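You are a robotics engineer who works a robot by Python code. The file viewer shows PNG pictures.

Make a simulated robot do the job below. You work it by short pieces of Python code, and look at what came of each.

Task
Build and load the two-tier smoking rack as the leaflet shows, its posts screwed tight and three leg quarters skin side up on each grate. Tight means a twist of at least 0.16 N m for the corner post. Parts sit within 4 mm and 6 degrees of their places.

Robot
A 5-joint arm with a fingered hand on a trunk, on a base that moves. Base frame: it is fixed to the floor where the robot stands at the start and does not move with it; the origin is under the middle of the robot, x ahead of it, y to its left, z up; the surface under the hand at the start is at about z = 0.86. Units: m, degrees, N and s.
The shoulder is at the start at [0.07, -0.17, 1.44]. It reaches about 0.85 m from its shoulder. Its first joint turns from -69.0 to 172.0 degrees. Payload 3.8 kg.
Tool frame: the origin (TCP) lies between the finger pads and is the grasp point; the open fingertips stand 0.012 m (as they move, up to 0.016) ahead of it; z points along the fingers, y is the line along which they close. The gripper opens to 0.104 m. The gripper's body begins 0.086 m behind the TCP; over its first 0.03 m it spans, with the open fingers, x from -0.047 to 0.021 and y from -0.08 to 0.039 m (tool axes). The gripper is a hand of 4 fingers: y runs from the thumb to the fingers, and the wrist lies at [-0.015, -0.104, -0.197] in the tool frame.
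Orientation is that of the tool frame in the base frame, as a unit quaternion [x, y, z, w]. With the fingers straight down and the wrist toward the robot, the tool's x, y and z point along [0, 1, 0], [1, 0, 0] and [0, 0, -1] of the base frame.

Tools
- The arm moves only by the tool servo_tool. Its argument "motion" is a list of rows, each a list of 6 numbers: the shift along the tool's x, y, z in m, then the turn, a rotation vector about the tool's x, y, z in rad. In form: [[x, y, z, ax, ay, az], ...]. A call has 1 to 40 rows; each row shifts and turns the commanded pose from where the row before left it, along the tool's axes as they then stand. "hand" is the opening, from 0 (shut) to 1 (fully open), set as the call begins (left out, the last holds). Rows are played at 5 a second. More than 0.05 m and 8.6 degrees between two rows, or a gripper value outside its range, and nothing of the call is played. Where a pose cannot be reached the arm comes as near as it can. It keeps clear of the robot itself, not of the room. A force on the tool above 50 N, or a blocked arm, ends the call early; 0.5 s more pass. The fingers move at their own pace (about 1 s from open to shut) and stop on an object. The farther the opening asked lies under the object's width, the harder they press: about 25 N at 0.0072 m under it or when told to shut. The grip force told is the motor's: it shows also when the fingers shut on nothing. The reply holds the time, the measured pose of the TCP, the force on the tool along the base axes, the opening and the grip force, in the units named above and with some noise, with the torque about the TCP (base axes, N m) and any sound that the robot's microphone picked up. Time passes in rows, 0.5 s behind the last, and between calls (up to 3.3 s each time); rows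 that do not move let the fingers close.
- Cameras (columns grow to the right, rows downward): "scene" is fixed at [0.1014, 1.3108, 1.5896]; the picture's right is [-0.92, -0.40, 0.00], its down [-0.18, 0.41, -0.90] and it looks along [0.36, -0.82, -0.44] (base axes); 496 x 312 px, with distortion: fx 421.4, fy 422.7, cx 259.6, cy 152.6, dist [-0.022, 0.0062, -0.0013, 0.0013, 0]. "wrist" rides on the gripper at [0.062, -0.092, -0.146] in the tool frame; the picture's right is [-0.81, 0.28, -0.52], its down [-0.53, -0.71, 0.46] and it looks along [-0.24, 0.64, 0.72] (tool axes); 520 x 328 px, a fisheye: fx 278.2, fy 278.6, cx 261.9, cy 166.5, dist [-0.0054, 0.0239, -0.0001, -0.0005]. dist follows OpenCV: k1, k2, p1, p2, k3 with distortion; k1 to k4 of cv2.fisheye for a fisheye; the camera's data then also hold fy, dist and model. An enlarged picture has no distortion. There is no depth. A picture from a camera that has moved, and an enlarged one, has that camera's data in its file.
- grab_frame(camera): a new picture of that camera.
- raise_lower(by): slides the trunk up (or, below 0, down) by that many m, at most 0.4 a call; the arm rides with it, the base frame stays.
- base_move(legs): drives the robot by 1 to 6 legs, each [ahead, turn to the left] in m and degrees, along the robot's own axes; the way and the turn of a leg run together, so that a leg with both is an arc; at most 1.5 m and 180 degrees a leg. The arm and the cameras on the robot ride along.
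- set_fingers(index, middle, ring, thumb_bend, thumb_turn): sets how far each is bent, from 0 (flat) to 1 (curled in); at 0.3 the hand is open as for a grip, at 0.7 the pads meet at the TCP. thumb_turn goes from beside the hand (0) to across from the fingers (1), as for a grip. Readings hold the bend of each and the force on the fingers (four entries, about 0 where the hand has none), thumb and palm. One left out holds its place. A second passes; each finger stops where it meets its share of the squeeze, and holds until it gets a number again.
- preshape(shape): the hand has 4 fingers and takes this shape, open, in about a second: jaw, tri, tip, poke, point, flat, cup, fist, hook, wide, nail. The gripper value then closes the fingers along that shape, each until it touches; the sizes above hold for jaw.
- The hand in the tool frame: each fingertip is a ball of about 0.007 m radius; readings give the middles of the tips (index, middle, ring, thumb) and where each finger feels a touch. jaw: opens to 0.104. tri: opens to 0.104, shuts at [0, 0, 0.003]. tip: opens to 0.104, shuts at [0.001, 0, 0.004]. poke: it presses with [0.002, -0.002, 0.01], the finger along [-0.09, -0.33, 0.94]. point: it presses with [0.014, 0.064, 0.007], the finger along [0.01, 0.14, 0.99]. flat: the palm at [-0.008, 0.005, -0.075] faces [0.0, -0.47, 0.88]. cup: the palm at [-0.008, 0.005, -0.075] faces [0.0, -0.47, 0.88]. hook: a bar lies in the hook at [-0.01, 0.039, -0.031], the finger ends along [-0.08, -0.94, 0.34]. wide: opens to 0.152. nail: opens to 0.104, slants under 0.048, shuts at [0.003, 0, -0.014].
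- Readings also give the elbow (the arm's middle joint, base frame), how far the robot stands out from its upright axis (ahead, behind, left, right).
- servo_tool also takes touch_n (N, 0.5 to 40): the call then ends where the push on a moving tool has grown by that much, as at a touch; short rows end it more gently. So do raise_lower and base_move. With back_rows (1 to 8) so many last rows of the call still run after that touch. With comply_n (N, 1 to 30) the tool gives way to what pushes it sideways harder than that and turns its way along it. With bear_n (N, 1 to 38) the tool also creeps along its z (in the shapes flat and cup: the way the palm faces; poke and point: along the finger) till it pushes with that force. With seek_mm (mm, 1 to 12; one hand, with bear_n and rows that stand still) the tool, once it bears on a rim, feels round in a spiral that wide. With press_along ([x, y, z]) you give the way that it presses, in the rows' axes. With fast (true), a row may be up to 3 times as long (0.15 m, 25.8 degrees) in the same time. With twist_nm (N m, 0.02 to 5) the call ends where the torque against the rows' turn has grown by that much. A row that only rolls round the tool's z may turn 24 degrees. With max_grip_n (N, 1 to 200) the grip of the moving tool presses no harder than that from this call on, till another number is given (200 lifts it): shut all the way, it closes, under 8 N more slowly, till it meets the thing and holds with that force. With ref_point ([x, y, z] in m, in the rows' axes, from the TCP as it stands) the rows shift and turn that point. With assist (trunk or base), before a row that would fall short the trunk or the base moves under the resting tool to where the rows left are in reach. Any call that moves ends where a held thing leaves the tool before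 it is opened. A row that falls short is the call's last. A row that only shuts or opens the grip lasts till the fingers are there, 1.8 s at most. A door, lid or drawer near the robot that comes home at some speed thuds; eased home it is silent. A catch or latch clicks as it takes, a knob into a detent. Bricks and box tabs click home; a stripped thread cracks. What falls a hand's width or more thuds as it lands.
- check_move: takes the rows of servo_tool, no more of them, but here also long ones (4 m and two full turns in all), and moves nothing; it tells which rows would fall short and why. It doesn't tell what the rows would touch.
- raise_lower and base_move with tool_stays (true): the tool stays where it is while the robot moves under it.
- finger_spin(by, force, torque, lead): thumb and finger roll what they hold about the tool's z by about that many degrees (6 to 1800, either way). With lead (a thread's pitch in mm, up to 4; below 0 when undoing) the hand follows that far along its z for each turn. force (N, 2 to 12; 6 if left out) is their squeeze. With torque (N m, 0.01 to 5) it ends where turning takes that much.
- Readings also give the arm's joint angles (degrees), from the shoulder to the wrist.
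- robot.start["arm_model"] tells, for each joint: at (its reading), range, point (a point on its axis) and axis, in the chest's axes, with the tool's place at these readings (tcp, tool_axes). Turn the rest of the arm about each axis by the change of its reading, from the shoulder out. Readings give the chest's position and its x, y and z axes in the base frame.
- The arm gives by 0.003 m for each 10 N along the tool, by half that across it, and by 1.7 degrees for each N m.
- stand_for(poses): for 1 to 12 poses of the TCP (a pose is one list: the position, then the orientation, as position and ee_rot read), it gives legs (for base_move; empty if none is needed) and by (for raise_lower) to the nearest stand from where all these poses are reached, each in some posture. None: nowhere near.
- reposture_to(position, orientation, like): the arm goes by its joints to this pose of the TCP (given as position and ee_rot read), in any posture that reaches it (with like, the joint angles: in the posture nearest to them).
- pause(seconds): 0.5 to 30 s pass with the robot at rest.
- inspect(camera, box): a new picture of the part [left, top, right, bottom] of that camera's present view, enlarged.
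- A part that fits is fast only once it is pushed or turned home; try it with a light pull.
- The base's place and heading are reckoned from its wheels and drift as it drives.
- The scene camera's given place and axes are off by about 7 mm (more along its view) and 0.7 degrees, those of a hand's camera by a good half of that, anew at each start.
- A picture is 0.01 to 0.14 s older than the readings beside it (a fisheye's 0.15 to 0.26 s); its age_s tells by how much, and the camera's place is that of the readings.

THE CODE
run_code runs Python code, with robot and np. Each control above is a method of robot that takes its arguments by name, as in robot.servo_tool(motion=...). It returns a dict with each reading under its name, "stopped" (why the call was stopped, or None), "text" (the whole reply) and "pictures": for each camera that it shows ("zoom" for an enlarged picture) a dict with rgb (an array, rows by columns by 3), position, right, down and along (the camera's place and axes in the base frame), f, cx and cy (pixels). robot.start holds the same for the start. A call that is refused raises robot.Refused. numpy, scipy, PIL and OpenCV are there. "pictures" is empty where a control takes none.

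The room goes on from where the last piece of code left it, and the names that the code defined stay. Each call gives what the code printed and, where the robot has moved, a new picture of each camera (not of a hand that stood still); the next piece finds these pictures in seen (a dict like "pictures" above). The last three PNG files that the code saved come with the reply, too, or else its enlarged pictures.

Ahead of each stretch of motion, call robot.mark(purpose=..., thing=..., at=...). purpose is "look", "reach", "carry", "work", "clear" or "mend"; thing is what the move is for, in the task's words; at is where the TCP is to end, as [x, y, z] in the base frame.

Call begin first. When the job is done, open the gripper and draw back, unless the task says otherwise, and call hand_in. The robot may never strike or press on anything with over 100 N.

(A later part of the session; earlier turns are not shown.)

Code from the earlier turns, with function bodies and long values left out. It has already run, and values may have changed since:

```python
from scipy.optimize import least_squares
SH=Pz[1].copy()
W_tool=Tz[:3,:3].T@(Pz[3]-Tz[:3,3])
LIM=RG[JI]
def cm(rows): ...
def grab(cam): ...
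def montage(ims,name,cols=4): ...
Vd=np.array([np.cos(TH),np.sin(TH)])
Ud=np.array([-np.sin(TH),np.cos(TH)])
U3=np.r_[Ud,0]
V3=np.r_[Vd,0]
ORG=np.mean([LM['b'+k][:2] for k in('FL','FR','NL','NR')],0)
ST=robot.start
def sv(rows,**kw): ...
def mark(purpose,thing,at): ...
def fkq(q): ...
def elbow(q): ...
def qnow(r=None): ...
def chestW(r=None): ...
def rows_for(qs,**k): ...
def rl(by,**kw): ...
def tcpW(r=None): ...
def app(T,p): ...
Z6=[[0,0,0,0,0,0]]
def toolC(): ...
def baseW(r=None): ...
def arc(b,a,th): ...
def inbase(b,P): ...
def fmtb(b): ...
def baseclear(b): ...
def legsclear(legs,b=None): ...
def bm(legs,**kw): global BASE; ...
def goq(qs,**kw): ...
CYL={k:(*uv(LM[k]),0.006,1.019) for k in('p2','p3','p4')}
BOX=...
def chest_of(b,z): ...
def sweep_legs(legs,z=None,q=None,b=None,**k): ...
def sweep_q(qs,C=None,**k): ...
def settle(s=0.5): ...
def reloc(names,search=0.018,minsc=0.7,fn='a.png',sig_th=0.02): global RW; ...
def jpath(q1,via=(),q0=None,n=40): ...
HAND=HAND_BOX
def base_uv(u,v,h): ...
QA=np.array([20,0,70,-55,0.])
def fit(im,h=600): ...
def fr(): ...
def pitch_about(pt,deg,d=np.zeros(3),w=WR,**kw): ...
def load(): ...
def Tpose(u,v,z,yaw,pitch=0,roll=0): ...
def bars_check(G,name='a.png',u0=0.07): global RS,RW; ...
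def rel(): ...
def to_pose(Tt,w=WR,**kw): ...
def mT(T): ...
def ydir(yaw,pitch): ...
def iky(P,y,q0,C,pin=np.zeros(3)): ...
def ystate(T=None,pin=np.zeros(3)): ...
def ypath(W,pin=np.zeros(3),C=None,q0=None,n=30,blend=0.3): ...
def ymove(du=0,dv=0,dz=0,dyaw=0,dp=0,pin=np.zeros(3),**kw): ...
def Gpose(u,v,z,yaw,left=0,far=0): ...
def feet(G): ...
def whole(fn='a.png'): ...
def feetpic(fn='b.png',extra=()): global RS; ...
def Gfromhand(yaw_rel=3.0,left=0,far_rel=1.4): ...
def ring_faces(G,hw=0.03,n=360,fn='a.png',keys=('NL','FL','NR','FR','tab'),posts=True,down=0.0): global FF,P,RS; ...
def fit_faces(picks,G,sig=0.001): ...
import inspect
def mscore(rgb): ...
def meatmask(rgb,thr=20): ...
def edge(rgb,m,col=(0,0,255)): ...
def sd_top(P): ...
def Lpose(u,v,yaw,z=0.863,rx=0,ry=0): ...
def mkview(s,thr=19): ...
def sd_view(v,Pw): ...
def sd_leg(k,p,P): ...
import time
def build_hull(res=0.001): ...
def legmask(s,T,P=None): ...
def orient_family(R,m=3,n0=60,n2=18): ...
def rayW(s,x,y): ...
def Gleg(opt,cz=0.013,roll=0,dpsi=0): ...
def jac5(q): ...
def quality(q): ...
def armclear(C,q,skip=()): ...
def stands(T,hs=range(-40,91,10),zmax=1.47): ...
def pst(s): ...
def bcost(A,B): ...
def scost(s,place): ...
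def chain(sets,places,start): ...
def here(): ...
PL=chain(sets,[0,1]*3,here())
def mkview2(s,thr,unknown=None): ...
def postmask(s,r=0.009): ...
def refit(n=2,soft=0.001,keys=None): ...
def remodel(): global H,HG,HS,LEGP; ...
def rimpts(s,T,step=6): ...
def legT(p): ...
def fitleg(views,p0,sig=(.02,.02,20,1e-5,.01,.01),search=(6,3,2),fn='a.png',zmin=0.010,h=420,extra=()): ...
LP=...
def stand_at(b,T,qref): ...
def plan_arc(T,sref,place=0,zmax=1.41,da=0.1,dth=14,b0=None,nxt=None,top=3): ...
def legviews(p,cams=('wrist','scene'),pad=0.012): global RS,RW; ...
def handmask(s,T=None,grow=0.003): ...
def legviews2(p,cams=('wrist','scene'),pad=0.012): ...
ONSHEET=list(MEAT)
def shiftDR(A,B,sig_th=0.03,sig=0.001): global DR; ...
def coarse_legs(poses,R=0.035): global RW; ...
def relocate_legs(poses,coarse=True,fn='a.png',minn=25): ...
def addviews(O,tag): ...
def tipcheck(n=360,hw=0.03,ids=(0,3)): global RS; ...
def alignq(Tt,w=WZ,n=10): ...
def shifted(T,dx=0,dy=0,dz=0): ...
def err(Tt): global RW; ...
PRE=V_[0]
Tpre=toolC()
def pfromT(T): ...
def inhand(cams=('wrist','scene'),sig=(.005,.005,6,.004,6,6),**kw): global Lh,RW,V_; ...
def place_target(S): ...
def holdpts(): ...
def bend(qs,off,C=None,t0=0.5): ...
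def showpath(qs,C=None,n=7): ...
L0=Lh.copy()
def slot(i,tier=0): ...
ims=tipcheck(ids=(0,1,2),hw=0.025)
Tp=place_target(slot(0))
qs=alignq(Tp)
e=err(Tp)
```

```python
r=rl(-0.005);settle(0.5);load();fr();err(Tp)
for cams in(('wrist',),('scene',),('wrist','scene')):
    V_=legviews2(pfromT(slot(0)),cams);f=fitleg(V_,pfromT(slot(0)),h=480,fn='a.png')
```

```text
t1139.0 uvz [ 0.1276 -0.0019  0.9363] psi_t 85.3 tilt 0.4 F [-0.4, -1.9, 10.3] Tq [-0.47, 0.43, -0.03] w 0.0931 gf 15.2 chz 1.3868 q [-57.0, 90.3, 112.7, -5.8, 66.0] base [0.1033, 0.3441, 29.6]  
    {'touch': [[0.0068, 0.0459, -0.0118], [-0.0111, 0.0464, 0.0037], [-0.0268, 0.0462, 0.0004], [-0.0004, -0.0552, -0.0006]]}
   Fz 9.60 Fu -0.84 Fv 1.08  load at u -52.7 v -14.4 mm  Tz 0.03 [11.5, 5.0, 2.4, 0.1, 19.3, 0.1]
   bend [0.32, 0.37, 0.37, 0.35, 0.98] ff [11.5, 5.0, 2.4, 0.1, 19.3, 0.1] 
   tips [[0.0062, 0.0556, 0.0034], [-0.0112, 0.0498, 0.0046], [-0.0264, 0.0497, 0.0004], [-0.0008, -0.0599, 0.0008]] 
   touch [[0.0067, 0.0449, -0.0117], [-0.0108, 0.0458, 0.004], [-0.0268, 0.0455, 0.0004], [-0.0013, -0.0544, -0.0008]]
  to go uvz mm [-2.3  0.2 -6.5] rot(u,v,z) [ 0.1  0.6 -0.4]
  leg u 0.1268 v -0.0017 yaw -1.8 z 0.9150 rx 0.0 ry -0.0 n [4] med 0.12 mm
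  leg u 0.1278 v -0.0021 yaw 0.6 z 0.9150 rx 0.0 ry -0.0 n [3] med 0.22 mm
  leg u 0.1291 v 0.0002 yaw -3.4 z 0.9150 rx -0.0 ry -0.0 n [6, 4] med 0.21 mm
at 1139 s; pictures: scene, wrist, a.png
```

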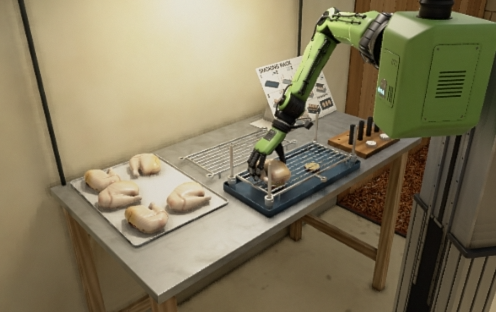

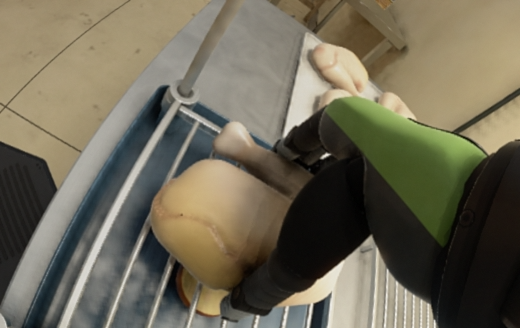

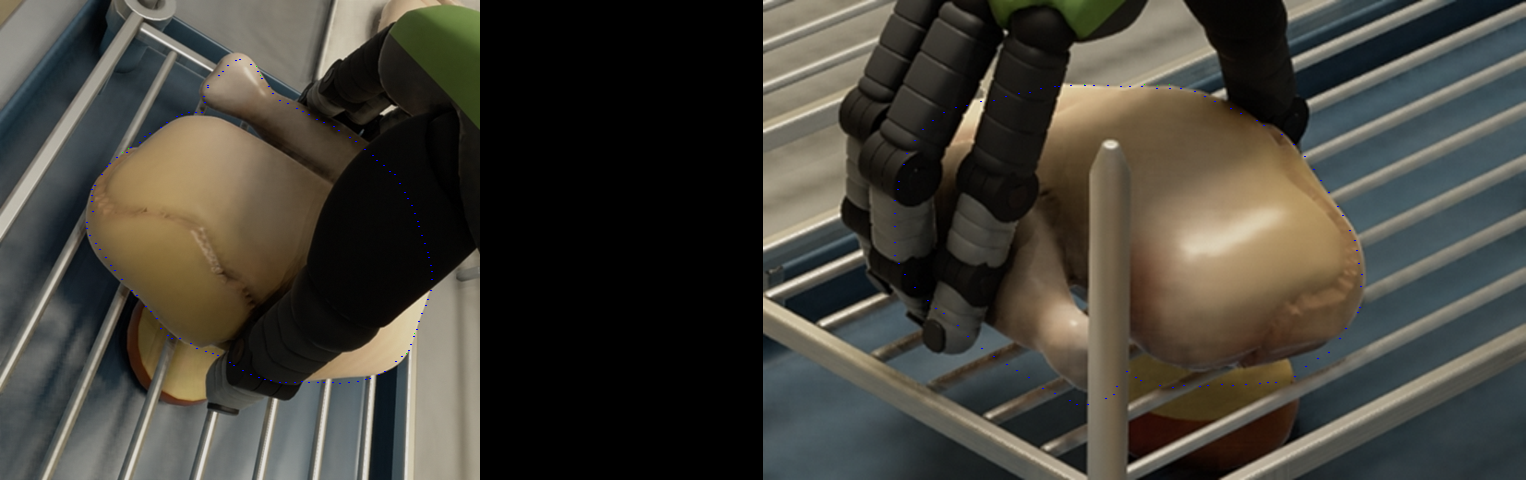

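```python
src=inspect.getsource(handmask).replace("dark=(rgb.max(2)<62)&(rgb[...,0]-rgb[...,2]<14)|((rgb[...,1]-rgb[...,0])>12)","rgb=cv2.GaussianBlur(s['rgb'].astype(np.float32),(0,0),2);dark=(rgb.max(2)<50)&(rgb[...,0]-rgb[...,2]<14)&(rgb[...,2]-rgb[...,0]<1.5)|((rgb[...,1]-rgb[...,0]>6)&(rgb[...,1]-rgb[...,2]>15))");HMSRC=src;exec(src)
p0=pfromT(slot(0));p0[5]=5;p0[3]+=0.003
for cams in(('wrist',),('scene',),('wrist','scene')):
    V_=legviews2(p0,cams);f=fitleg(V_,p0,sig=(.005,.005,6,.003,3,5),h=480,fn='a.png',search=(5,3,2,2))
montage([fit(edge(v['rgb'],v['unk'],(255,0,0)),400) for v in V_],'b.png')
```

```text
leg u 0.1301 v -0.0005 yaw 0.2 z 0.9169 rx 0.2 ry 4.6 n [44] med 0.53 mm
  leg u 0.1336 v -0.0012 yaw 0.6 z 0.9173 rx 0.1 ry 4.6 n [17] med 0.35 mm
  leg u 0.1312 v 0.0002 yaw -0.4 z 0.9161 rx 2.0 ry 5.7 n [42, 14] med 0.45 mm
at 1139 s; pictures: a.png, b.png
```

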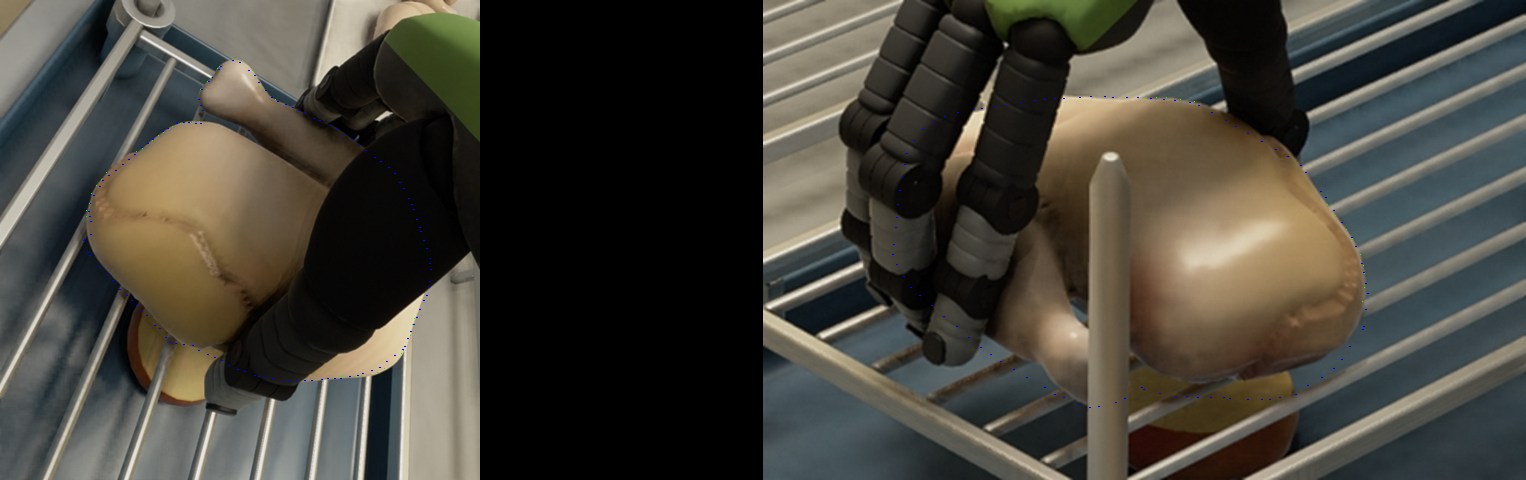

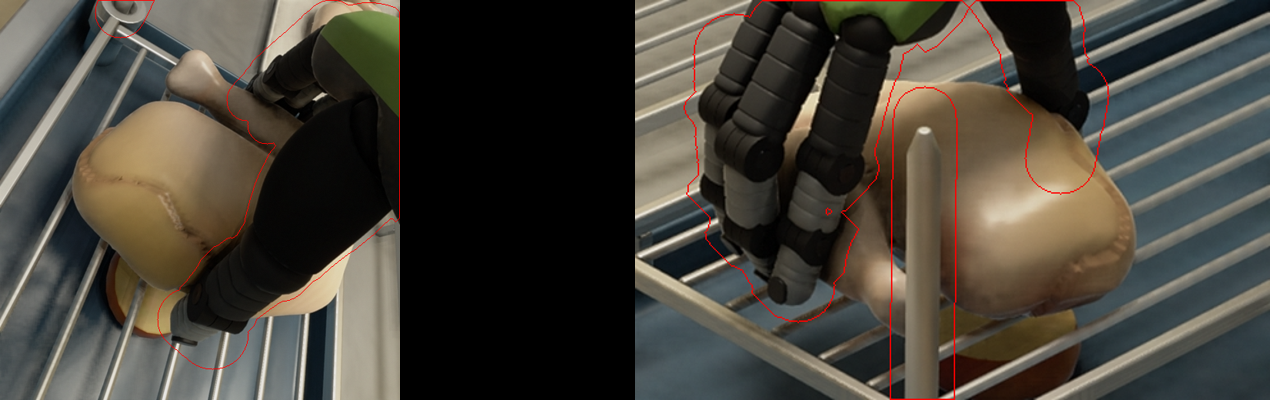

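```python
Lh=np.linalg.inv(toolC())@legT([0.1310,0.0,0.0,0.9165,1.2,5.2]);HELD=holdpts()
rl(0.007);RW=grab('wrist');Tp=slot(0)@np.linalg.inv(Lh);print(np.round(ystate(Tp),4));qs=alignq(Tp);showpath(qs,n=3);print(toolC()[2,3]-Tp[2,3])
```

```text
t1140.2 uvz [ 0.1258 -0.0025  0.9395] psi_t 85.3 tilt 0.2 F [0.2, -0.8, -5.3] Tq [0.02, 0.0, -0.04] w 0.0932 gf 15.2 chz 1.3917 q [-56.8, 88.9, 112.6, -5.6, 64.8] base [0.1034, 0.3441, 29.7]  
    {'touch': [[0.0065, 0.0458, -0.0121], [-0.0112, 0.0459, 0.0045], [-0.0272, 0.0462, -0.0006], [0.0, -0.0551, 0.0005]]}
[ 0.1253 -0.0023  0.9345 86.0122 -5.9085]
  shift mm [-1.5  0.4] dz 0.0023 q [-60.4  98.4 113.4  -7.9  72.8]
    [ 0.127 -0.003  0.939 85.141  0.159] tilt 0 [-57.  89. 113.  -6.  65.]
    [ 0.126 -0.002  0.94  85.468 -2.579] tilt 3 [-58.  93. 113.  -7.  68.]
    [ 0.126 -0.002  0.941 85.9   -5.999] tilt 6 [-60.  98. 113.  -8.  73.]
0.004317909230752481
at 1140 s; pictures: scene, wrist
```

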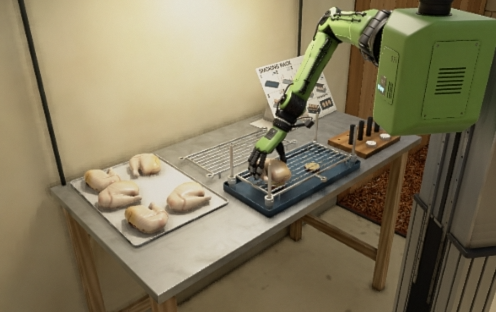

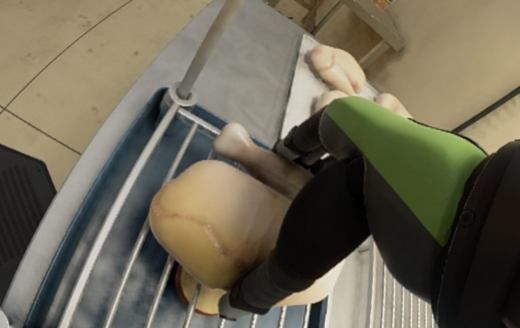

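```python
goq(qs);e=err(Tp);r=rl(e[2]-0.0015);settle(0.5);load();err(Tp)
p0=pfromT(slot(0));V_=legviews2(p0);f=fitleg(V_,p0,sig=(.005,.005,6,.001,1,1),h=480,search=(5,3,2,2))
```

```text
t1141.1 uvz [ 0.1233 -0.0011  0.9411] psi_t 85.9 tilt 6.1 F [0.0, -0.6, -3.9] Tq [0.02, 0.03, 0.0] w 0.0932 gf 14.9 chz 1.3914 q [-60.4, 98.4, 113.1, -7.6, 72.8] base [0.1034, 0.3441, 29.6]  
    {'touch': [[0.0068, 0.0462, -0.0109], [-0.0112, 0.0454, 0.0041], [-0.0274, 0.0453, -0.0007], [0.0006, -0.0561, 0.0009]], "joints allow a turn about the tool's z of": [10.0, -10.0]}
  to go uvz mm [ 1.9 -0.7 -7.1] rot(u,v,z) [0.  0.1 0. ]
t1141.8 uvz [ 0.1245 -0.0009  0.9346] psi_t 85.8 tilt 5.6 F [1.1, -3.0, 5.5] Tq [0.22, -0.06, -0.03] w 0.0931 gf 15.3 chz 1.3838 q [-60.1, 98.3, 113.1, -7.5, 72.8] base [0.1033, 0.344, 29.6]  
    {'touch': [[0.0064, 0.0463, -0.0121], [-0.0114, 0.0454, 0.0038], [-0.0266, 0.045, 0.0001], [-0.0001, -0.055, 0.0003]]}
   Fz 7.25 Fu -3.39 Fv 0.84  load at u 29.6 v -5.6 mm  Tz -0.04 [10.5, 3.8, 2.7, 0.0, 18.3, 0.0]
  to go uvz mm [-0.6 -1.6 -0.4] rot(u,v,z) [-0.1 -0.5  0.1]
  leg u 0.1274 v 0.0015 yaw -0.3 z 0.9150 rx 0.0 ry -0.1 n [43, 18] med 0.31 mm
at 1142 s; pictures: scene, wrist, a.png
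```

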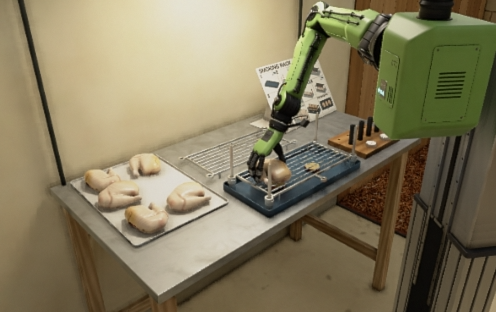

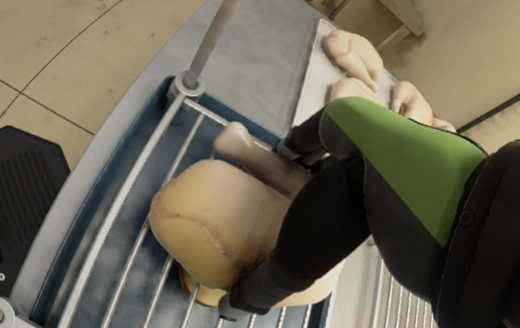

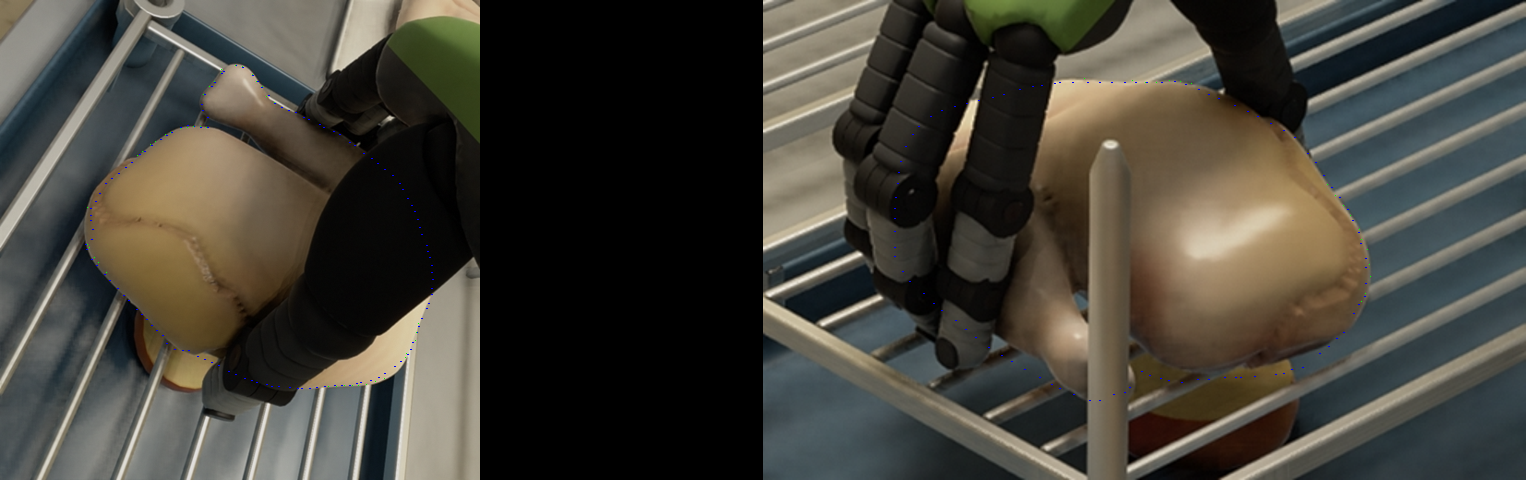

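```python
mark('clear','leg quarter',Tp[:3,3]+[0,0,0.1])
r=sv(Z6*2,hand=0.78);rel();r=rl(1.485-ST['chest position'][2]);settle(0.5);HELD=np.zeros((0,3));ONSHEET.remove('c4')
o=reloc(['cFL','cNL','tab'],search=0.006,minsc=0.5,fn=None)
for cams in(('wrist',),('scene',),('wrist','scene')):
    V_=legviews2(p0,cams);f=fitleg(V_,p0,h=480,search=(5,3,2,2))
print(p0)
```

```text
t1145.3 uvz [ 0.126  -0.0008  0.9345] psi_t 85.9 tilt 6.1 F [0.2, 0.9, 0.6] Tq [-0.02, 0.04, 0.03] w 0.1197 gf 0.2 chz 1.3851 q [-60.3, 98.9, 113.1, -7.5, 73.3] base [0.1034, 0.3441, 29.6]  
    {'mean force': [0.27, -0.15, -0.41], "joints allow a turn about the tool's z of": [10.0, -10.0]}
   Fu -0.0 Fv 0.3 Fz -0.4 [0.0, 0.0, 0.0, 0.0, 0.0, 0.1] None [[0.0054, 0.0642, -0.0019], [-0.0008, -0.0664, -0.0028]]
t1147.0 uvz [0.1249 0.001  1.034 ] psi_t 85.9 tilt 6.1 F [0.6, 0.3, -0.3] Tq [0.0, -0.02, -0.04] w 0.1197 gf 0.1 chz 1.4845 q [-60.3, 98.8, 113.1, -7.5, 73.4] base [0.1034, 0.3441, 29.6]  
  using ['cNL', 'tab']
reloc shift mm [-0.6  0.9] deg -0.00 res mm [-0.1 -0.1  0.1  0.1]
  leg u 0.1259 v 0.0019 yaw 0.3 z 0.9150 rx 0.0 ry -0.0 n [66] med 0.36 mm
  leg u 0.1273 v 0.0017 yaw -1.4 z 0.9150 rx 0.0 ry -0.0 n [48] med 0.34 mm
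  leg u 0.1260 v 0.0015 yaw 0.5 z 0.9150 rx 0.0 ry 0.0 n [69, 45] med 0.51 mm
[ 0.1268 -0.0006  0.45    0.915   0.      0.    ]
at 1148 s; pictures: scene, wrist, a.png
```

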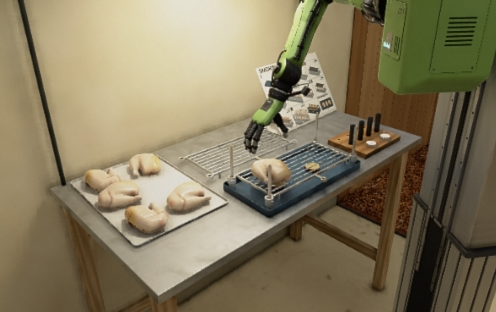

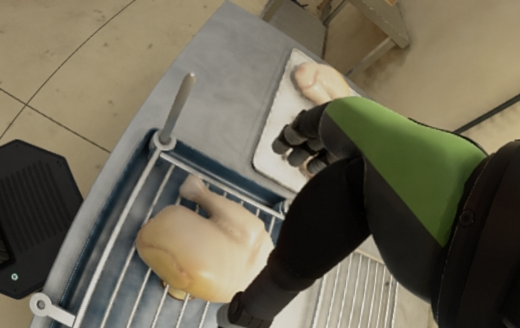

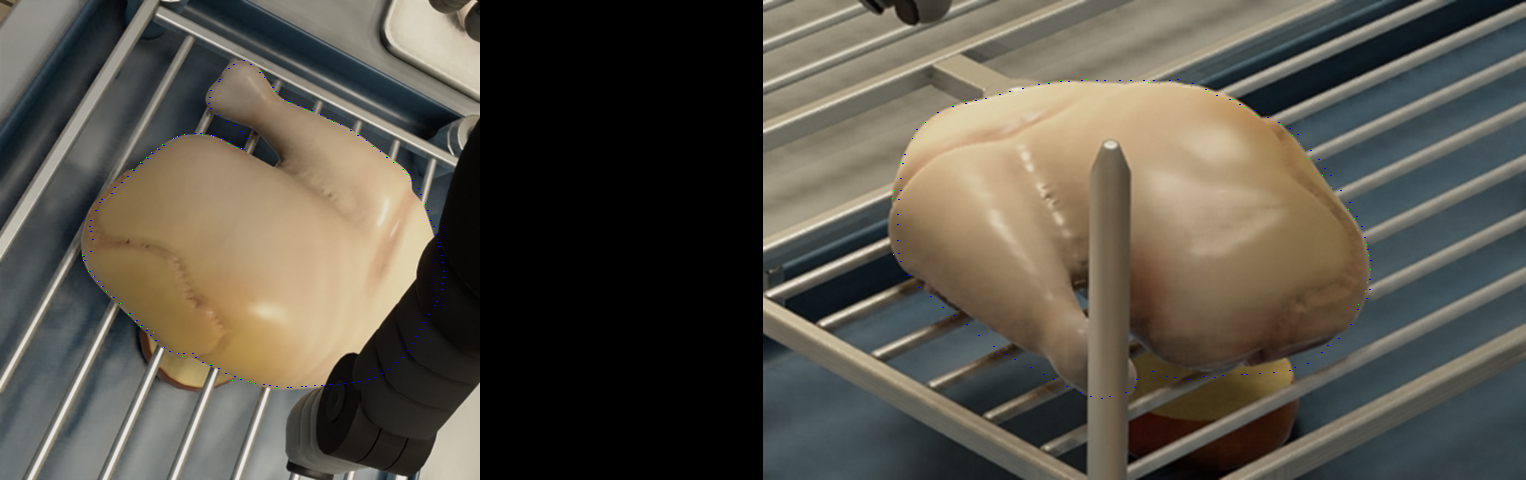

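```python
ONRACK={'r0':np.array([0.1262,0.0016,0.0,0.915,0,0])};BOX['leg0']=(0.07,0.182,-0.07,0.072,0.975)
def drive(bt,r=0.08,b=None,back=None):
    b=baseW() if b is None else b;d=inbase(b,bt[:2]);D=np.degrees(bt[2]-b[2]);best=None
    for sg in((1,-1) if back is None else ((-1,) if back else (1,))):
        def L(x): return [[sg*r*abs(np.radians(x[0])),x[0]],[x[1],0],[sg*r*abs(np.radians(D-x[0])),D-x[0]]]
        def end(x):
            c=b
            for a,t in L(x): c=arc(c,a,t)
            return c[:2]-bt[:2]
        s=least_squares(end,[np.degrees(np.arctan2(sg*d[1],sg*d[0])),sg*np.linalg.norm(d)*0.7],x_scale=[10,.1]);c=abs(s.x[0])+abs(D-s.x[0])+1e5*np.linalg.norm(s.fun)+(300 if s.x[1]*sg<-0.002 else 0)
        if best is None or c<best[0]: best=(c,L(s.x))
    return [l for l in best[1] if abs(l[0])>0.002 or abs(l[1])>0.3]
Tg=Lpose(*LP['c2'])@Gleg('a2',cz=0.012);Tp=slot(1)@Gleg('a2',cz=0.012);print(np.round(ystate(Tg),4),np.round(ystate(Tp),4))
for bu,bv,h in[(0.52,-0.45,0),(0.54,-0.45,-2),(0.50,-0.47,2),(0.52,-0.48,0),(0.56,-0.46,-4),(0.48,-0.49,4),(0.52,-0.50,0)]:
    b=base_uv(bu,bv,h);C=chest_of(b,1.485);s_=ystate(Tg);q,e=iky(Tg[:3,3],ydir(s_[3],0),QA,C);T=C@fkq(q);s=stand_at(b,Tp,PL[3]['q'])
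    print(np.round(q),'res %.4f roll %.1f'%(e,np.degrees(np.arcsin(T[2,0]))),np.round(baseclear(b),3),pst(s) if s else None)
```

```text
[0.3683 0.1244 0.875  1.1713 0.    ] [ -0.0012   0.0054   0.927  -93.55     0.    ]
[ 18.  -0.  58. -39.  -1.] res 0.0000 roll -0.6 [0.07  0.335] base(0.520,-0.450) h0 z1.351 q[14, 38, 84, -98, 84] p[0.46, -0.52, -0.42] clr0.064 dq/cm 5.6 dz 2.5 room 3.8cm
[ 19.  -0.  56. -38.  -4.] res 0.0000 roll -1.9 [0.068 0.331] base(0.540,-0.450) h-1 z1.322 q[19, 39, 83, -99, 80] p[0.47, -0.52, -0.4] clr0.057 dq/cm 6.5 dz 3.2 room 3.0cm
[ 21.  -0.  53. -37.   1.] res 0.0000 roll 0.7 [0.093 0.351] base(0.500,-0.470) h1 z1.330 q[16, 39, 86, -102, 84] p[0.46, -0.52, -0.4] clr0.064 dq/cm 6.4 dz 3.0 room 2.5cm
[ 25.  -0.  47. -35.  -1.] res 0.0000 roll -0.6 [0.1   0.365] base(0.520,-0.480) h0 z1.243 q[26, 41, 88, -111, 76] p[0.49, -0.52, -0.32] clr0.050 dq/cm 18.1 dz 9.7 room 0.3cm
[ 23.  -1.  50. -36.  -6.] res 0.0000 roll -3.2 [0.078 0.339] None
[ 25.   0.  46. -34.   3.] res 0.0000 roll 1.9 [0.116 0.367] base(0.480,-0.490) h3 z1.303 q[19, 39, 88, -107, 84] p[0.46, -0.51, -0.38] clr0.064 dq/cm 8.0 dz 3.9 room 1.2cm
[ 31.  -0.  36. -30.  -1.] res 0.0000 roll -0.6 [0.12  0.385] None
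at 1148 s; pictures: none, as the robot has not moved
```

```python
bt=base_uv(0.505,-0.432,1);C=chest_of(bt,1.485);s_=ystate(Tg)
qh,e=iky(Tg[:3,3]+[0,0,0.22]-0.03*V3,ydir(s_[3],0),QA,C);print(np.round(qh),pst(stand_at(bt,Tp,PL[3]['q'])))
for r_ in(0.08,0.12,0.16): L=drive(bt,r_);print(np.round(L,3).tolist(),legsclear(L)[0])
L=drive(bt,0.12);qs=jpath(qh);sweep_q(qs);showpath(qs,n=9);print(cm(rows_for(qs))[:200]);b=sweep_legs(L,q=qh)
```

```text
[ 12.  -1. 112. -87.   0.] base(0.505,-0.432) h1 z1.387 q[8, 37, 85, -95, 89] p[0.43, -0.51, -0.46] clr0.072 dq/cm 5.0 dz 2.0 room 5.0cm
[[0.059, 42.037], [0.294, 0.0], [0.135, -97.022]] [0.0533 0.1715]
[[0.121, 57.956], [0.168, 0.0], [0.237, -112.941]] [0.0533 0.1195]
[[0.222, 79.484], [0.376, -134.469]] [0.0133 0.1009]
  clearance [('hand', 'PFL', 0.0), ('hand', 'leg0', 0.027), ('hand', 'PNL', 0.064), ('arm', 'PFL', 0.065)]
    [ 0.126 -0.001  1.035 85.775 -6.005] tilt 6 [-60.  99. 113.  -7.  74.]
    [ 0.135  0.043  1.043 78.463  0.153] tilt 8 [-53.  89. 113. -16.  66.]
    [ 0.14   0.082  1.049 69.562  6.257] tilt 17 [-44.  76. 113. -26.  57.]
    [ 0.148  0.102  1.047 60.829 10.063] tilt 22 [-34.  63. 113. -36.  47.]
    [ 0.168  0.101  1.039 52.947 11.146] tilt 22 [-25.  50. 113. -46.  38.]
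    [ 0.207  0.082  1.031 47.282  9.545] tilt 19 [-16.  37. 113. -56.  28.]
    [ 0.267  0.046  1.031 45.356  6.064] tilt 13 [ -7.  25. 112. -67.  19.]
    [ 0.341 -0.004  1.05  48.234  2.253] tilt 6 [  2.  12. 112. -77.   9.]
    [ 0.42  -0.068  1.094 56.157  0.005] tilt 1 [ 12.  -1. 112. -87.   0.]
every row is in reach
fingertips at the last pose, as now bent (base frame): [[0.685, 0.51, 1.096], [0.694, 0.496, 1.094], [0.703, 0.482, 1.098], [0.573, 0.44, 1.097]]
  legs [[0.121, 57.956], [0.168, 0.0], [0.237, -112.941]] -> uv [ 0.505 -0.432] head_t 1.0 base/column clear [0.0533 0.1195]
  clearance [('hand', 'PFL', 0.115), ('hand', 'PNL', 0.132), ('arm', 'PNL', 0.155), ('hand', 'meat', 0.161)]
at 1148 s; pictures: scene, wrist
```

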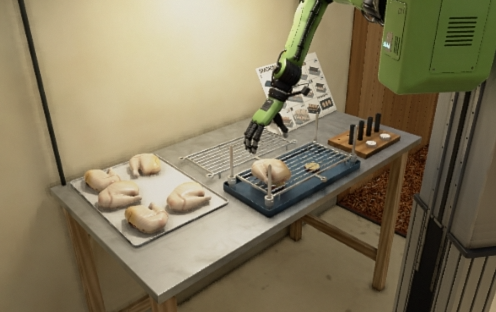

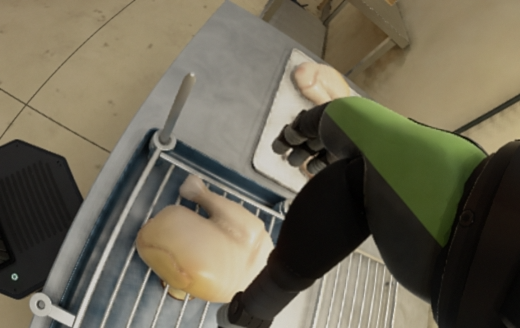

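```python
def sdist(P,skip=()):
    Q=np.c_[(P[:,:2]-ORG)@Ud,(P[:,:2]-ORG)@Vd,P[:,2]];D=[]
    for k,(u,v,r,z) in CYL.items():
        if k not in skip: D.append((np.hypot(Q[:,0]-u,Q[:,1]-v)-r,Q[:,2]-z))
    for k,(u0,u1,v0,v1,z) in BOX.items():
        if k not in skip:
            a=np.maximum(u0-Q[:,0],Q[:,0]-u1);b=np.maximum(v0-Q[:,1],Q[:,1]-v1);D.append((np.hypot(np.maximum(a,0),np.maximum(b,0))+np.minimum(np.maximum(a,b),0),Q[:,2]-z))
    D=np.array(D);return (np.hypot(np.maximum(D[:,0],0),np.maximum(D[:,1],0))+np.minimum(np.maximum(D[:,0],D[:,1]),0))
def optpath(q1,q0=None,C=None,clear=0.04,wt=0.3,n=25,skip=(),init=None,zlow=None):
    q0=qnow() if q0 is None else q0;C=chestW() if C is None else C;t=np.linspace(0,1,n);Bs=np.array([np.sin((k+1)*np.pi*t) for k in range(4)]).T;base=np.outer(1-t,q0)+np.outer(t,q1)
    PT=np.vstack([HAND[::2],HELD]) if len(HELD) else HAND[::2]
    def cl(q):
        Tc=fkq(q);T=C@Tc;E=elbow(q);W=app(Tc,W_tool);arm=np.array([app(C,a+(b-a)*x) for a,b in((SH,E),(E,W)) for x in(0.25,.5,.75,1)])
        return min(sdist(PT@T[:3,:3].T+T[:3,3],skip).min(),sdist(arm,skip).min()-0.055),T
    c0=cl(q0)[0];c1=cl(q1)[0];need=np.minimum(clear,np.minimum(c0+0.2*t,c1+0.2*(1-t)))
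    def res(x):
        qs=base+Bs@x.reshape(4,5);r=[cl(q) for q in qs];c=np.array([a for a,T in r]);Ps=np.array([T[:3,3] for a,T in r]);tl=np.array([T[2,:2] for a,T in r])
        return np.r_[np.diff(qs,axis=0).ravel()*0.02,np.diff(qs,2,axis=0).ravel()*0.05,np.diff(Ps,axis=0).ravel()*5,np.maximum(0,need-c)*60,tl.ravel()*wt,np.maximum(0,5-np.minimum(qs-LIM[:,0],LIM[:,1]-qs))[1:-1].ravel()*0.1]
    x0=np.zeros(20)
    if init is not None: x0=np.linalg.lstsq(Bs,np.array([init[int(round(a*(len(init)-1)))] for a in t])-base,rcond=None)[0].ravel()
    s=least_squares(res,x0,max_nfev=40,x_scale=5);t=np.linspace(0,1,50)
    return np.outer(1-t,q0)+np.outer(t,q1)+np.array([np.sin((k+1)*np.pi*t) for k in range(4)]).T@s.x.reshape(4,5)
t0=time.time();qs=optpath(qh,init=bend(jpath(qh),(0,0,0.08),t0=0.45),wt=0.1);print(time.time()-t0);sweep_q(qs);showpath(qs,n=9);print(cm(rows_for(qs))[:200],len(rows_for(qs)))
for r_ in(0.06,0.08,0.1):
    L=drive(bt,r_);b=baseW();m=[]
    for a,th in L: m+=[baseclear(arc(b,a*t,th*t))[0] for t in np.linspace(0,1,8)];b=arc(b,a,th)
    print(r_,np.round(m[-10:],3))
```

```text
32.43784141540527
  clearance [('hand', 'PFL', 0.033), ('hand', 'PNL', 0.037), ('hand', 'leg0', 0.042), ('hand', 'tray', 0.099)]
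    [ 0.126 -0.001  1.035 85.775 -6.005] tilt 6 [-60.  99. 113.  -7.  74.]
    [ 0.149 -0.023  1.046 80.943  3.209] tilt 3 [-54.  84. 120. -15.  64.]
    [ 0.179 -0.018  1.06  73.193 11.569] tilt 12 [-45.  70. 123. -23.  55.]
    [ 0.208  0.     1.069 63.29  17.511] tilt 19 [-36.  55. 125. -33.  47.]
    [ 0.242  0.007  1.076 54.295 20.216] tilt 21 [-26.  41. 125. -44.  38.]
    [ 0.281  0.001  1.08  48.057 19.369] tilt 20 [-17.  28. 125. -54.  30.]
    [ 0.324 -0.013  1.08  45.518 14.799] tilt 15 [ -8.  17. 123. -64.  20.]
    [ 0.369 -0.034  1.081 47.807  7.924] tilt 8 [  1.   8. 118. -75.  11.]
    [ 0.42  -0.068  1.094 56.157  0.005] tilt 1 [ 12.  -1. 112. -87.   0.]
every row is in reach
fingertips at the last pose, as now bent (base frame): [[0.684, 0.51, 1.096], [0.694, 0.496, 1.094], [0.703, 0.482, 1.098], [0.573, 0.439, 1.097]] 16
0.06 [0.086 0.069 0.069 0.079 0.092 0.086 0.065 0.074 0.073 0.053]
0.08 [0.107 0.099 0.099 0.098 0.113 0.106 0.081 0.083 0.079 0.053]
0.1 [0.134 0.133 0.133 0.12  0.134 0.129 0.1   0.091 0.085 0.053]
at 1148 s; pictures: scene, wrist
```

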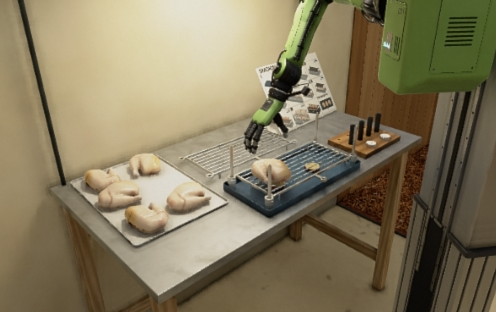

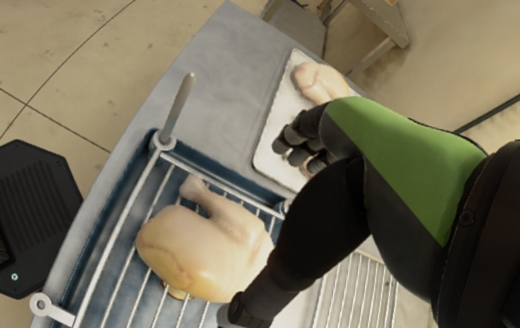

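```python
mark('reach','leg quarter',Tg[:3,3])
r=goq(qs,hand=0.8)
if not r['stopped']:
    L=drive(bt,0.08);bm(L);settle(0.5)
    O=relocate_legs({k:LP[k] for k in ONSHEET});print(fmtb(baseW()))
```

```text
t1151.1 uvz [ 0.4193 -0.0666  1.0949] psi_t 56.5 tilt 0.9 F [0.1, -0.1, -0.3] Tq [-0.02, 0.0, -0.01] w 0.1227 gf 0.1 chz 1.4855 q [11.6, -1.0, 112.4, -87.0, -0.4] base [0.1034, 0.3441, 29.6]  
    {"joints allow a turn about the tool's z of": [0.0, 0.0]}
t1159.0 uvz [0.3839 0.1014 1.0961] psi_t 2.7 tilt 0.9 F [0.5, -0.2, 0.7] Tq [0.0, 0.01, 0.01] w 0.1227 gf 0.1 chz 1.4848 q [11.5, -1.2, 112.4, -86.8, -0.3] base [0.3504, 0.715, -24.4]  
uv [ 0.5102 -0.4282] head_t 2.1
  coarse score 6.5
  shift uv mm [-9. -3.] deg 0.00 res mm [ 0. -0.]
  c1 [  0.508    0.1144 187.7574]  leg u 0.5050 v 0.1112 yaw 189.2 z 0.8630 rx -0.0 ry 0.0 n [114] med 0.65 mm
  c2 [ 0.363   0.1209 95.1713]  leg u 0.3617 v 0.1209 yaw 97.1 z 0.8630 rx 0.0 ry 0.0 n [107] med 0.36 mm
  c3 [ 0.5146  0.2748 86.3732]  leg u 0.5178 v 0.2732 yaw 86.6 z 0.8630 rx 0.0 ry -0.0 n [64] med 0.61 mm
  c5 [  0.508    0.4091 184.6528]  leg u 0.5137 v 0.4110 yaw 185.3 z 0.8630 rx -0.0 ry 0.0 n [71] med 0.42 mm
  c6 [ 0.3585  0.4123 -7.9374]  leg u 0.3649 v 0.4144 yaw -6.0 z 0.8630 rx 0.0 ry -0.0 n [51] med 0.37 mm
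  shift uv mm [-2.3  0.3] deg -1.40 res mm [-2.  -0.8 -2.  -0.8 -1.5  0.6 -1.8  0.7  0.2  0.8  0.9  0.4  3.2 -1.9  3.4 -1.4  0.3  0.3  0.5  0.6]
uv [ 0.5161 -0.4297] head_t 0.7
at 1160 s; pictures: scene, wrist, a.png
```

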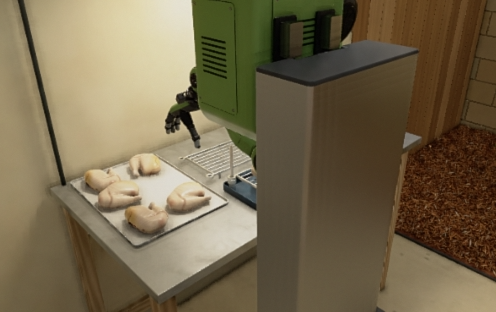

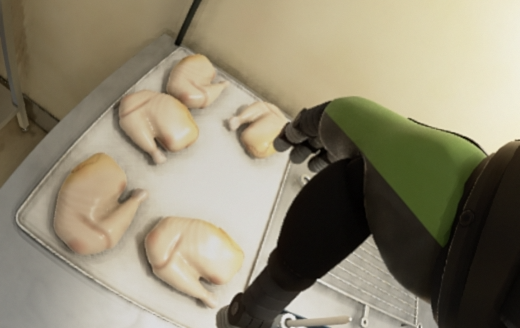

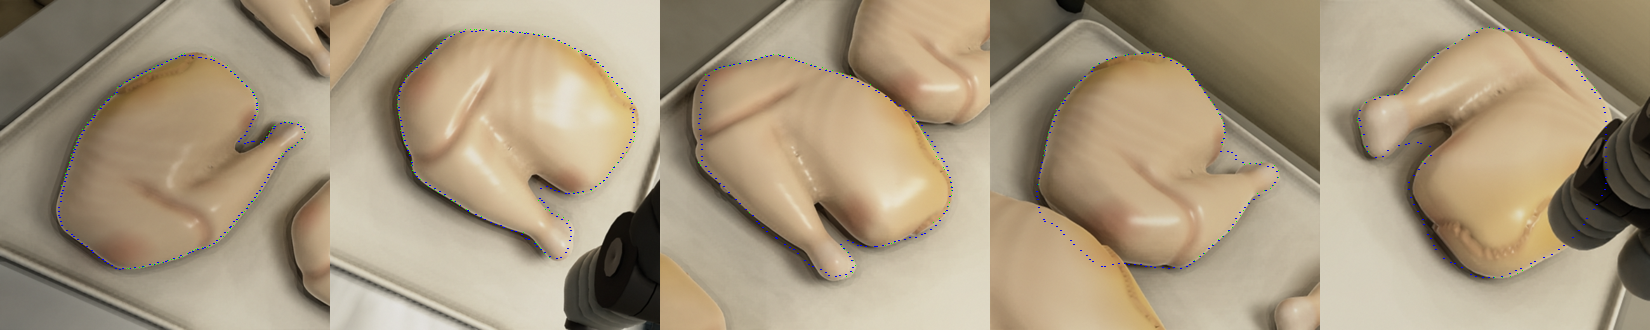

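```python
addviews({k:O[k] for k in('c1','c2')},'m');refit(1,keys=['c1m','c2m','c1','c2']);remodel()
def ygo(Tt,dz=0,via=(),**kw):
    global RW
    RW=grab('wrist');w=ystate(Tt)+[0,0,dz,0,0]+ystate()-ystate(toolC());qs=ypath([w+v for v in via]+[w]);return goq(qs,**kw)
Tg=Lpose(*LP['c2'])@Gleg('a2',cz=0.012);print(np.round(ystate(Tg),4))
r=ygo(Tg,dz=0.065,hand=0.79);settle(0.5);err(Tg)
V_=legviews2(LP['c2']);fw=fitleg(V_[:1],LP['c2'],fn=None);ims=tipcheck(n=240);fs=fitleg(V_[1:],LP['c2'],fn=None);fitleg(V_,LP['c2'],extra=ims)
```

```text
leg u 0.5064 v 0.1128 yaw 187.7 z 0.8630 rx -0.0 ry 0.0 n [115] med 0.66 mm
  leg u 0.3629 v 0.1191 yaw 95.8 z 0.8630 rx 0.0 ry 0.0 n [105] med 0.39 mm
{'c1': [0.5079, 0.1144, 187.7343], 'c2': [0.363, 0.1209, 95.1497], 'c3': [0.5146, 0.2748, 86.3732], 'c4': [0.3613, 0.2558, -96.6572], 'c5': [0.508, 0.4091, 184.6528], 'c6': [0.3585, 0.4123, -7.9374], 'c3n': [0.516, 0.2744, 86.5489], 'c4n': [0.3583, 0.2577, -93.3941], 'c5n': [0.5076, 0.4127, 183.0879], 'c6n': [0.3575, 0.4139, -9.6578], 'c1m': [0.5065, 0.1135, 188.0391], 'c2m': [0.3635, 0.1209, 94.0293]}
[-0.054 -0.068  0.001] [0.055 0.069 0.063] 453.712 com [0.0077 0.0015 0.024 ]
[0.3683 0.1244 0.875  1.1497 0.    ]
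t1161.5 uvz [0.3694 0.1234 0.9395] psi_t 1.2 tilt 0.3 F [0.2, -0.2, 0.5] Tq [0.03, 0.0, 0.0] w 0.1203 gf 0.1 chz 1.4848 q [10.7, -0.1, 81.2, -55.1, -0.4] base [0.3503, 0.715, -24.4]  
    {"joints allow a turn about the tool's z of": [0.0, 0.0]}
  to go uvz mm [  1.    1.3 -65.8] rot(u,v,z) [-0.2  0.1 -0. ]
  leg u 0.3623 v 0.1190 yaw 96.3 z 0.8630 rx 0.0 ry -0.0 n [64] med 0.26 mm
  leg u 0.3632 v 0.1208 yaw 95.2 z 0.8630 rx 0.0 ry 0.0 n [39] med 0.30 mm
  leg u 0.3626 v 0.1193 yaw 96.4 z 0.8630 rx 0.0 ry -0.0 n [67, 37] med 0.46 mm
at 1162 s; pictures: scene, wrist
```

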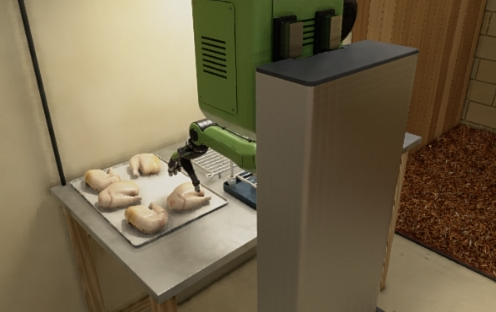

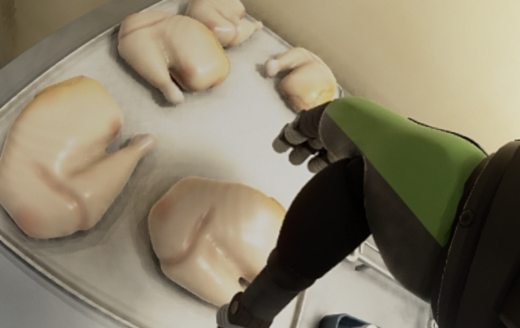

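```python
Lg=legT(np.r_[0.3625,0.1193,95.8,0.863,0,0]);Tg=Lg@Gleg('a2',cz=0.012)
r=ygo(Tg,touch_n=4);settle(0.5);e=err(Tg);rel();Tpre=toolC();V_=legviews2(pfromT(Lg));PRE=V_[0];f=fitleg(V_[:1],pfromT(Lg),fn=None)
if abs(e[2])<0.003:
    r=sv(Z6*3,hand=0.0,max_grip_n=22);rel();fr();RW=grab('wrist');Lh=np.linalg.inv(toolC())@Lg
    f=inhand(sig=(.004,.004,4,.002,3,3))
```

```text
t1165.5 uvz [0.3704 0.1243 0.8737] psi_t 1.4 tilt 0.5 F [1.0, -0.2, 0.5] Tq [-0.01, -0.03, 0.02] w 0.1203 gf 0.1 chz 1.4848 q [13.2, -0.2, 64.3, -40.3, -1.0] base [0.3503, 0.715, -24.4]  
    {"joints allow a turn about the tool's z of": [0.0, 0.0]}
  to go uvz mm [-1.8 -1.   1.4] rot(u,v,z) [0.2 0.4 0.1]
   Fu 0.0 Fv -0.0 Fz -0.3 [0.0, 0.0, 0.0, 0.0, 0.0, 0.0] None [[0.0064, 0.0663, -0.0018], [-0.0001, -0.0669, -0.0027]]
  leg u 0.3635 v 0.1186 yaw 96.1 z 0.8630 rx 0.0 ry -0.0 n [43] med 0.24 mm
t1167.2 uvz [0.3692 0.1245 0.8746] psi_t 1.7 tilt 0.7 F [0.8, -0.3, 2.8] Tq [-0.08, -0.17, -0.02] w 0.1053 gf 0.0 chz 1.4848 q [13.1, -0.2, 64.4, -40.1, -1.0] base [0.3503, 0.715, -24.4]  
    {'mean force': [0.2, -0.27, 0.88], 'touch': [None, [-0.008, 0.0572, 0.011], [-0.026, 0.0493, -0.0019], [0.0005, -0.0503, -0.021]], "joints allow a turn about the tool's z of": [0.0, 0.0]}
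   Fu -0.2 Fv 0.3 Fz 0.9 [0.0, 3.5, 0.9, 0.1, 0.6, 0.0] [None, [-0.008, 0.0572, 0.011], [-0.026, 0.0493, -0.0019], [0.0005, -0.0503, -0.021]] [[0.0061, 0.0615, 0.0008], [0.0001, -0.0648, -0.0002]]
   bend [0.29, 0.33, 0.35, 0.37, 0.97] ff [0.0, 3.5, 0.9, 0.1, 0.6, 0.0] 
   tips [[0.0061, 0.0615, 0.0008], [-0.0111, 0.0544, 0.0025], [-0.0279, 0.0536, -0.0001], [0.0001, -0.0648, -0.0002]] 
   touch [None, [-0.008, 0.0572, 0.011], [-0.026, 0.0493, -0.0019], [0.0005, -0.0503, -0.021]]
  exp u 0.3625 v 0.1193 yaw 95.8 z 0.8630 rx 0.0 ry 0.0
  leg u 0.3634 v 0.1202 yaw 95.9 z 0.8635 rx 1.1 ry -0.2 n [37, 29] med 0.43 mm
at 1167 s; pictures: scene, wrist, a.png
```

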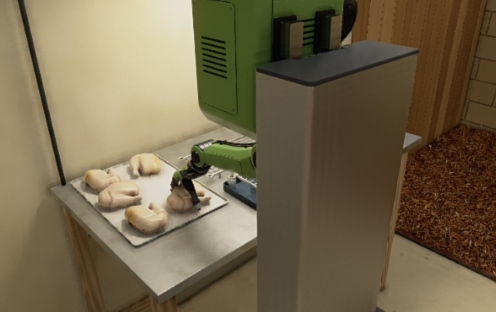

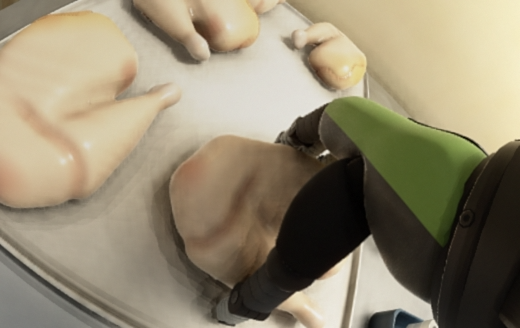

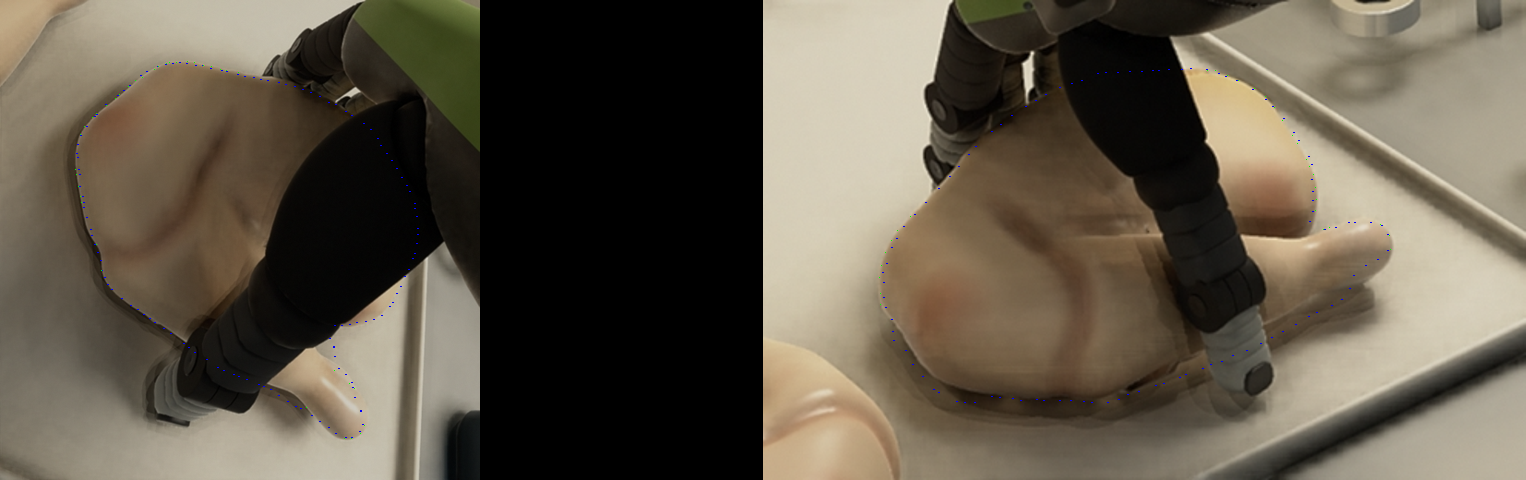

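```python
r=ymove(dz=0.003,tail=Z6*3);rel();fr();f=inhand(sig=(.004,.004,4,.002,3,3))
```

```text
t1168.5 uvz [0.3706 0.1247 0.8755] psi_t 1.6 tilt 0.5 F [-0.4, -1.4, 0.3] Tq [0.12, 0.04, 0.0] w 0.0887 gf 22.2 chz 1.4848 q [13.2, -0.2, 64.8, -40.9, -1.0] base [0.3503, 0.7151, -24.4]  
    {'mean force': [-0.39, -0.16, 0.75], 'touch': [[0.0072, 0.0454, -0.0189], [-0.0125, 0.0455, 0.0029], [-0.0273, 0.0492, -0.0018], [0.0008, -0.0498, -0.0189]], "joints allow a turn about the tool's z of": [0.0, 0.0]}
   Fu -0.3 Fv -0.3 Fz 0.8 [16.6, 11.9, 3.9, 0.0, 31.7, 0.0] [[0.0072, 0.0454, -0.0189], [-0.0125, 0.0455, 0.0029], [-0.0273, 0.0492, -0.0018], [0.0008, -0.0498, -0.0189]] [[0.0059, 0.0524, 0.0039], [0.0007, -0.0587, 0.0004]]
   bend [0.35, 0.37, 0.35, 0.35, 0.97] ff [16.6, 11.9, 3.9, 0.0, 31.7, 0.0] 
   tips [[0.0059, 0.0524, 0.0039], [-0.0101, 0.0496, 0.0041], [-0.0284, 0.053, 0.0], [0.0007, -0.0587, 0.0004]] 
   touch [[0.0072, 0.0454, -0.0189], [-0.0125, 0.0455, 0.0029], [-0.0273, 0.0492, -0.0018], [0.0008, -0.0498, -0.0189]]
  exp u 0.3645 v 0.1191 yaw 95.8 z 0.8654 rx 1.3 ry 0.3
  leg u 0.3646 v 0.1186 yaw 95.6 z 0.8646 rx 1.3 ry -0.4 n [46, 29] med 0.32 mm
at 1168 s; pictures: scene, wrist, a.png
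```

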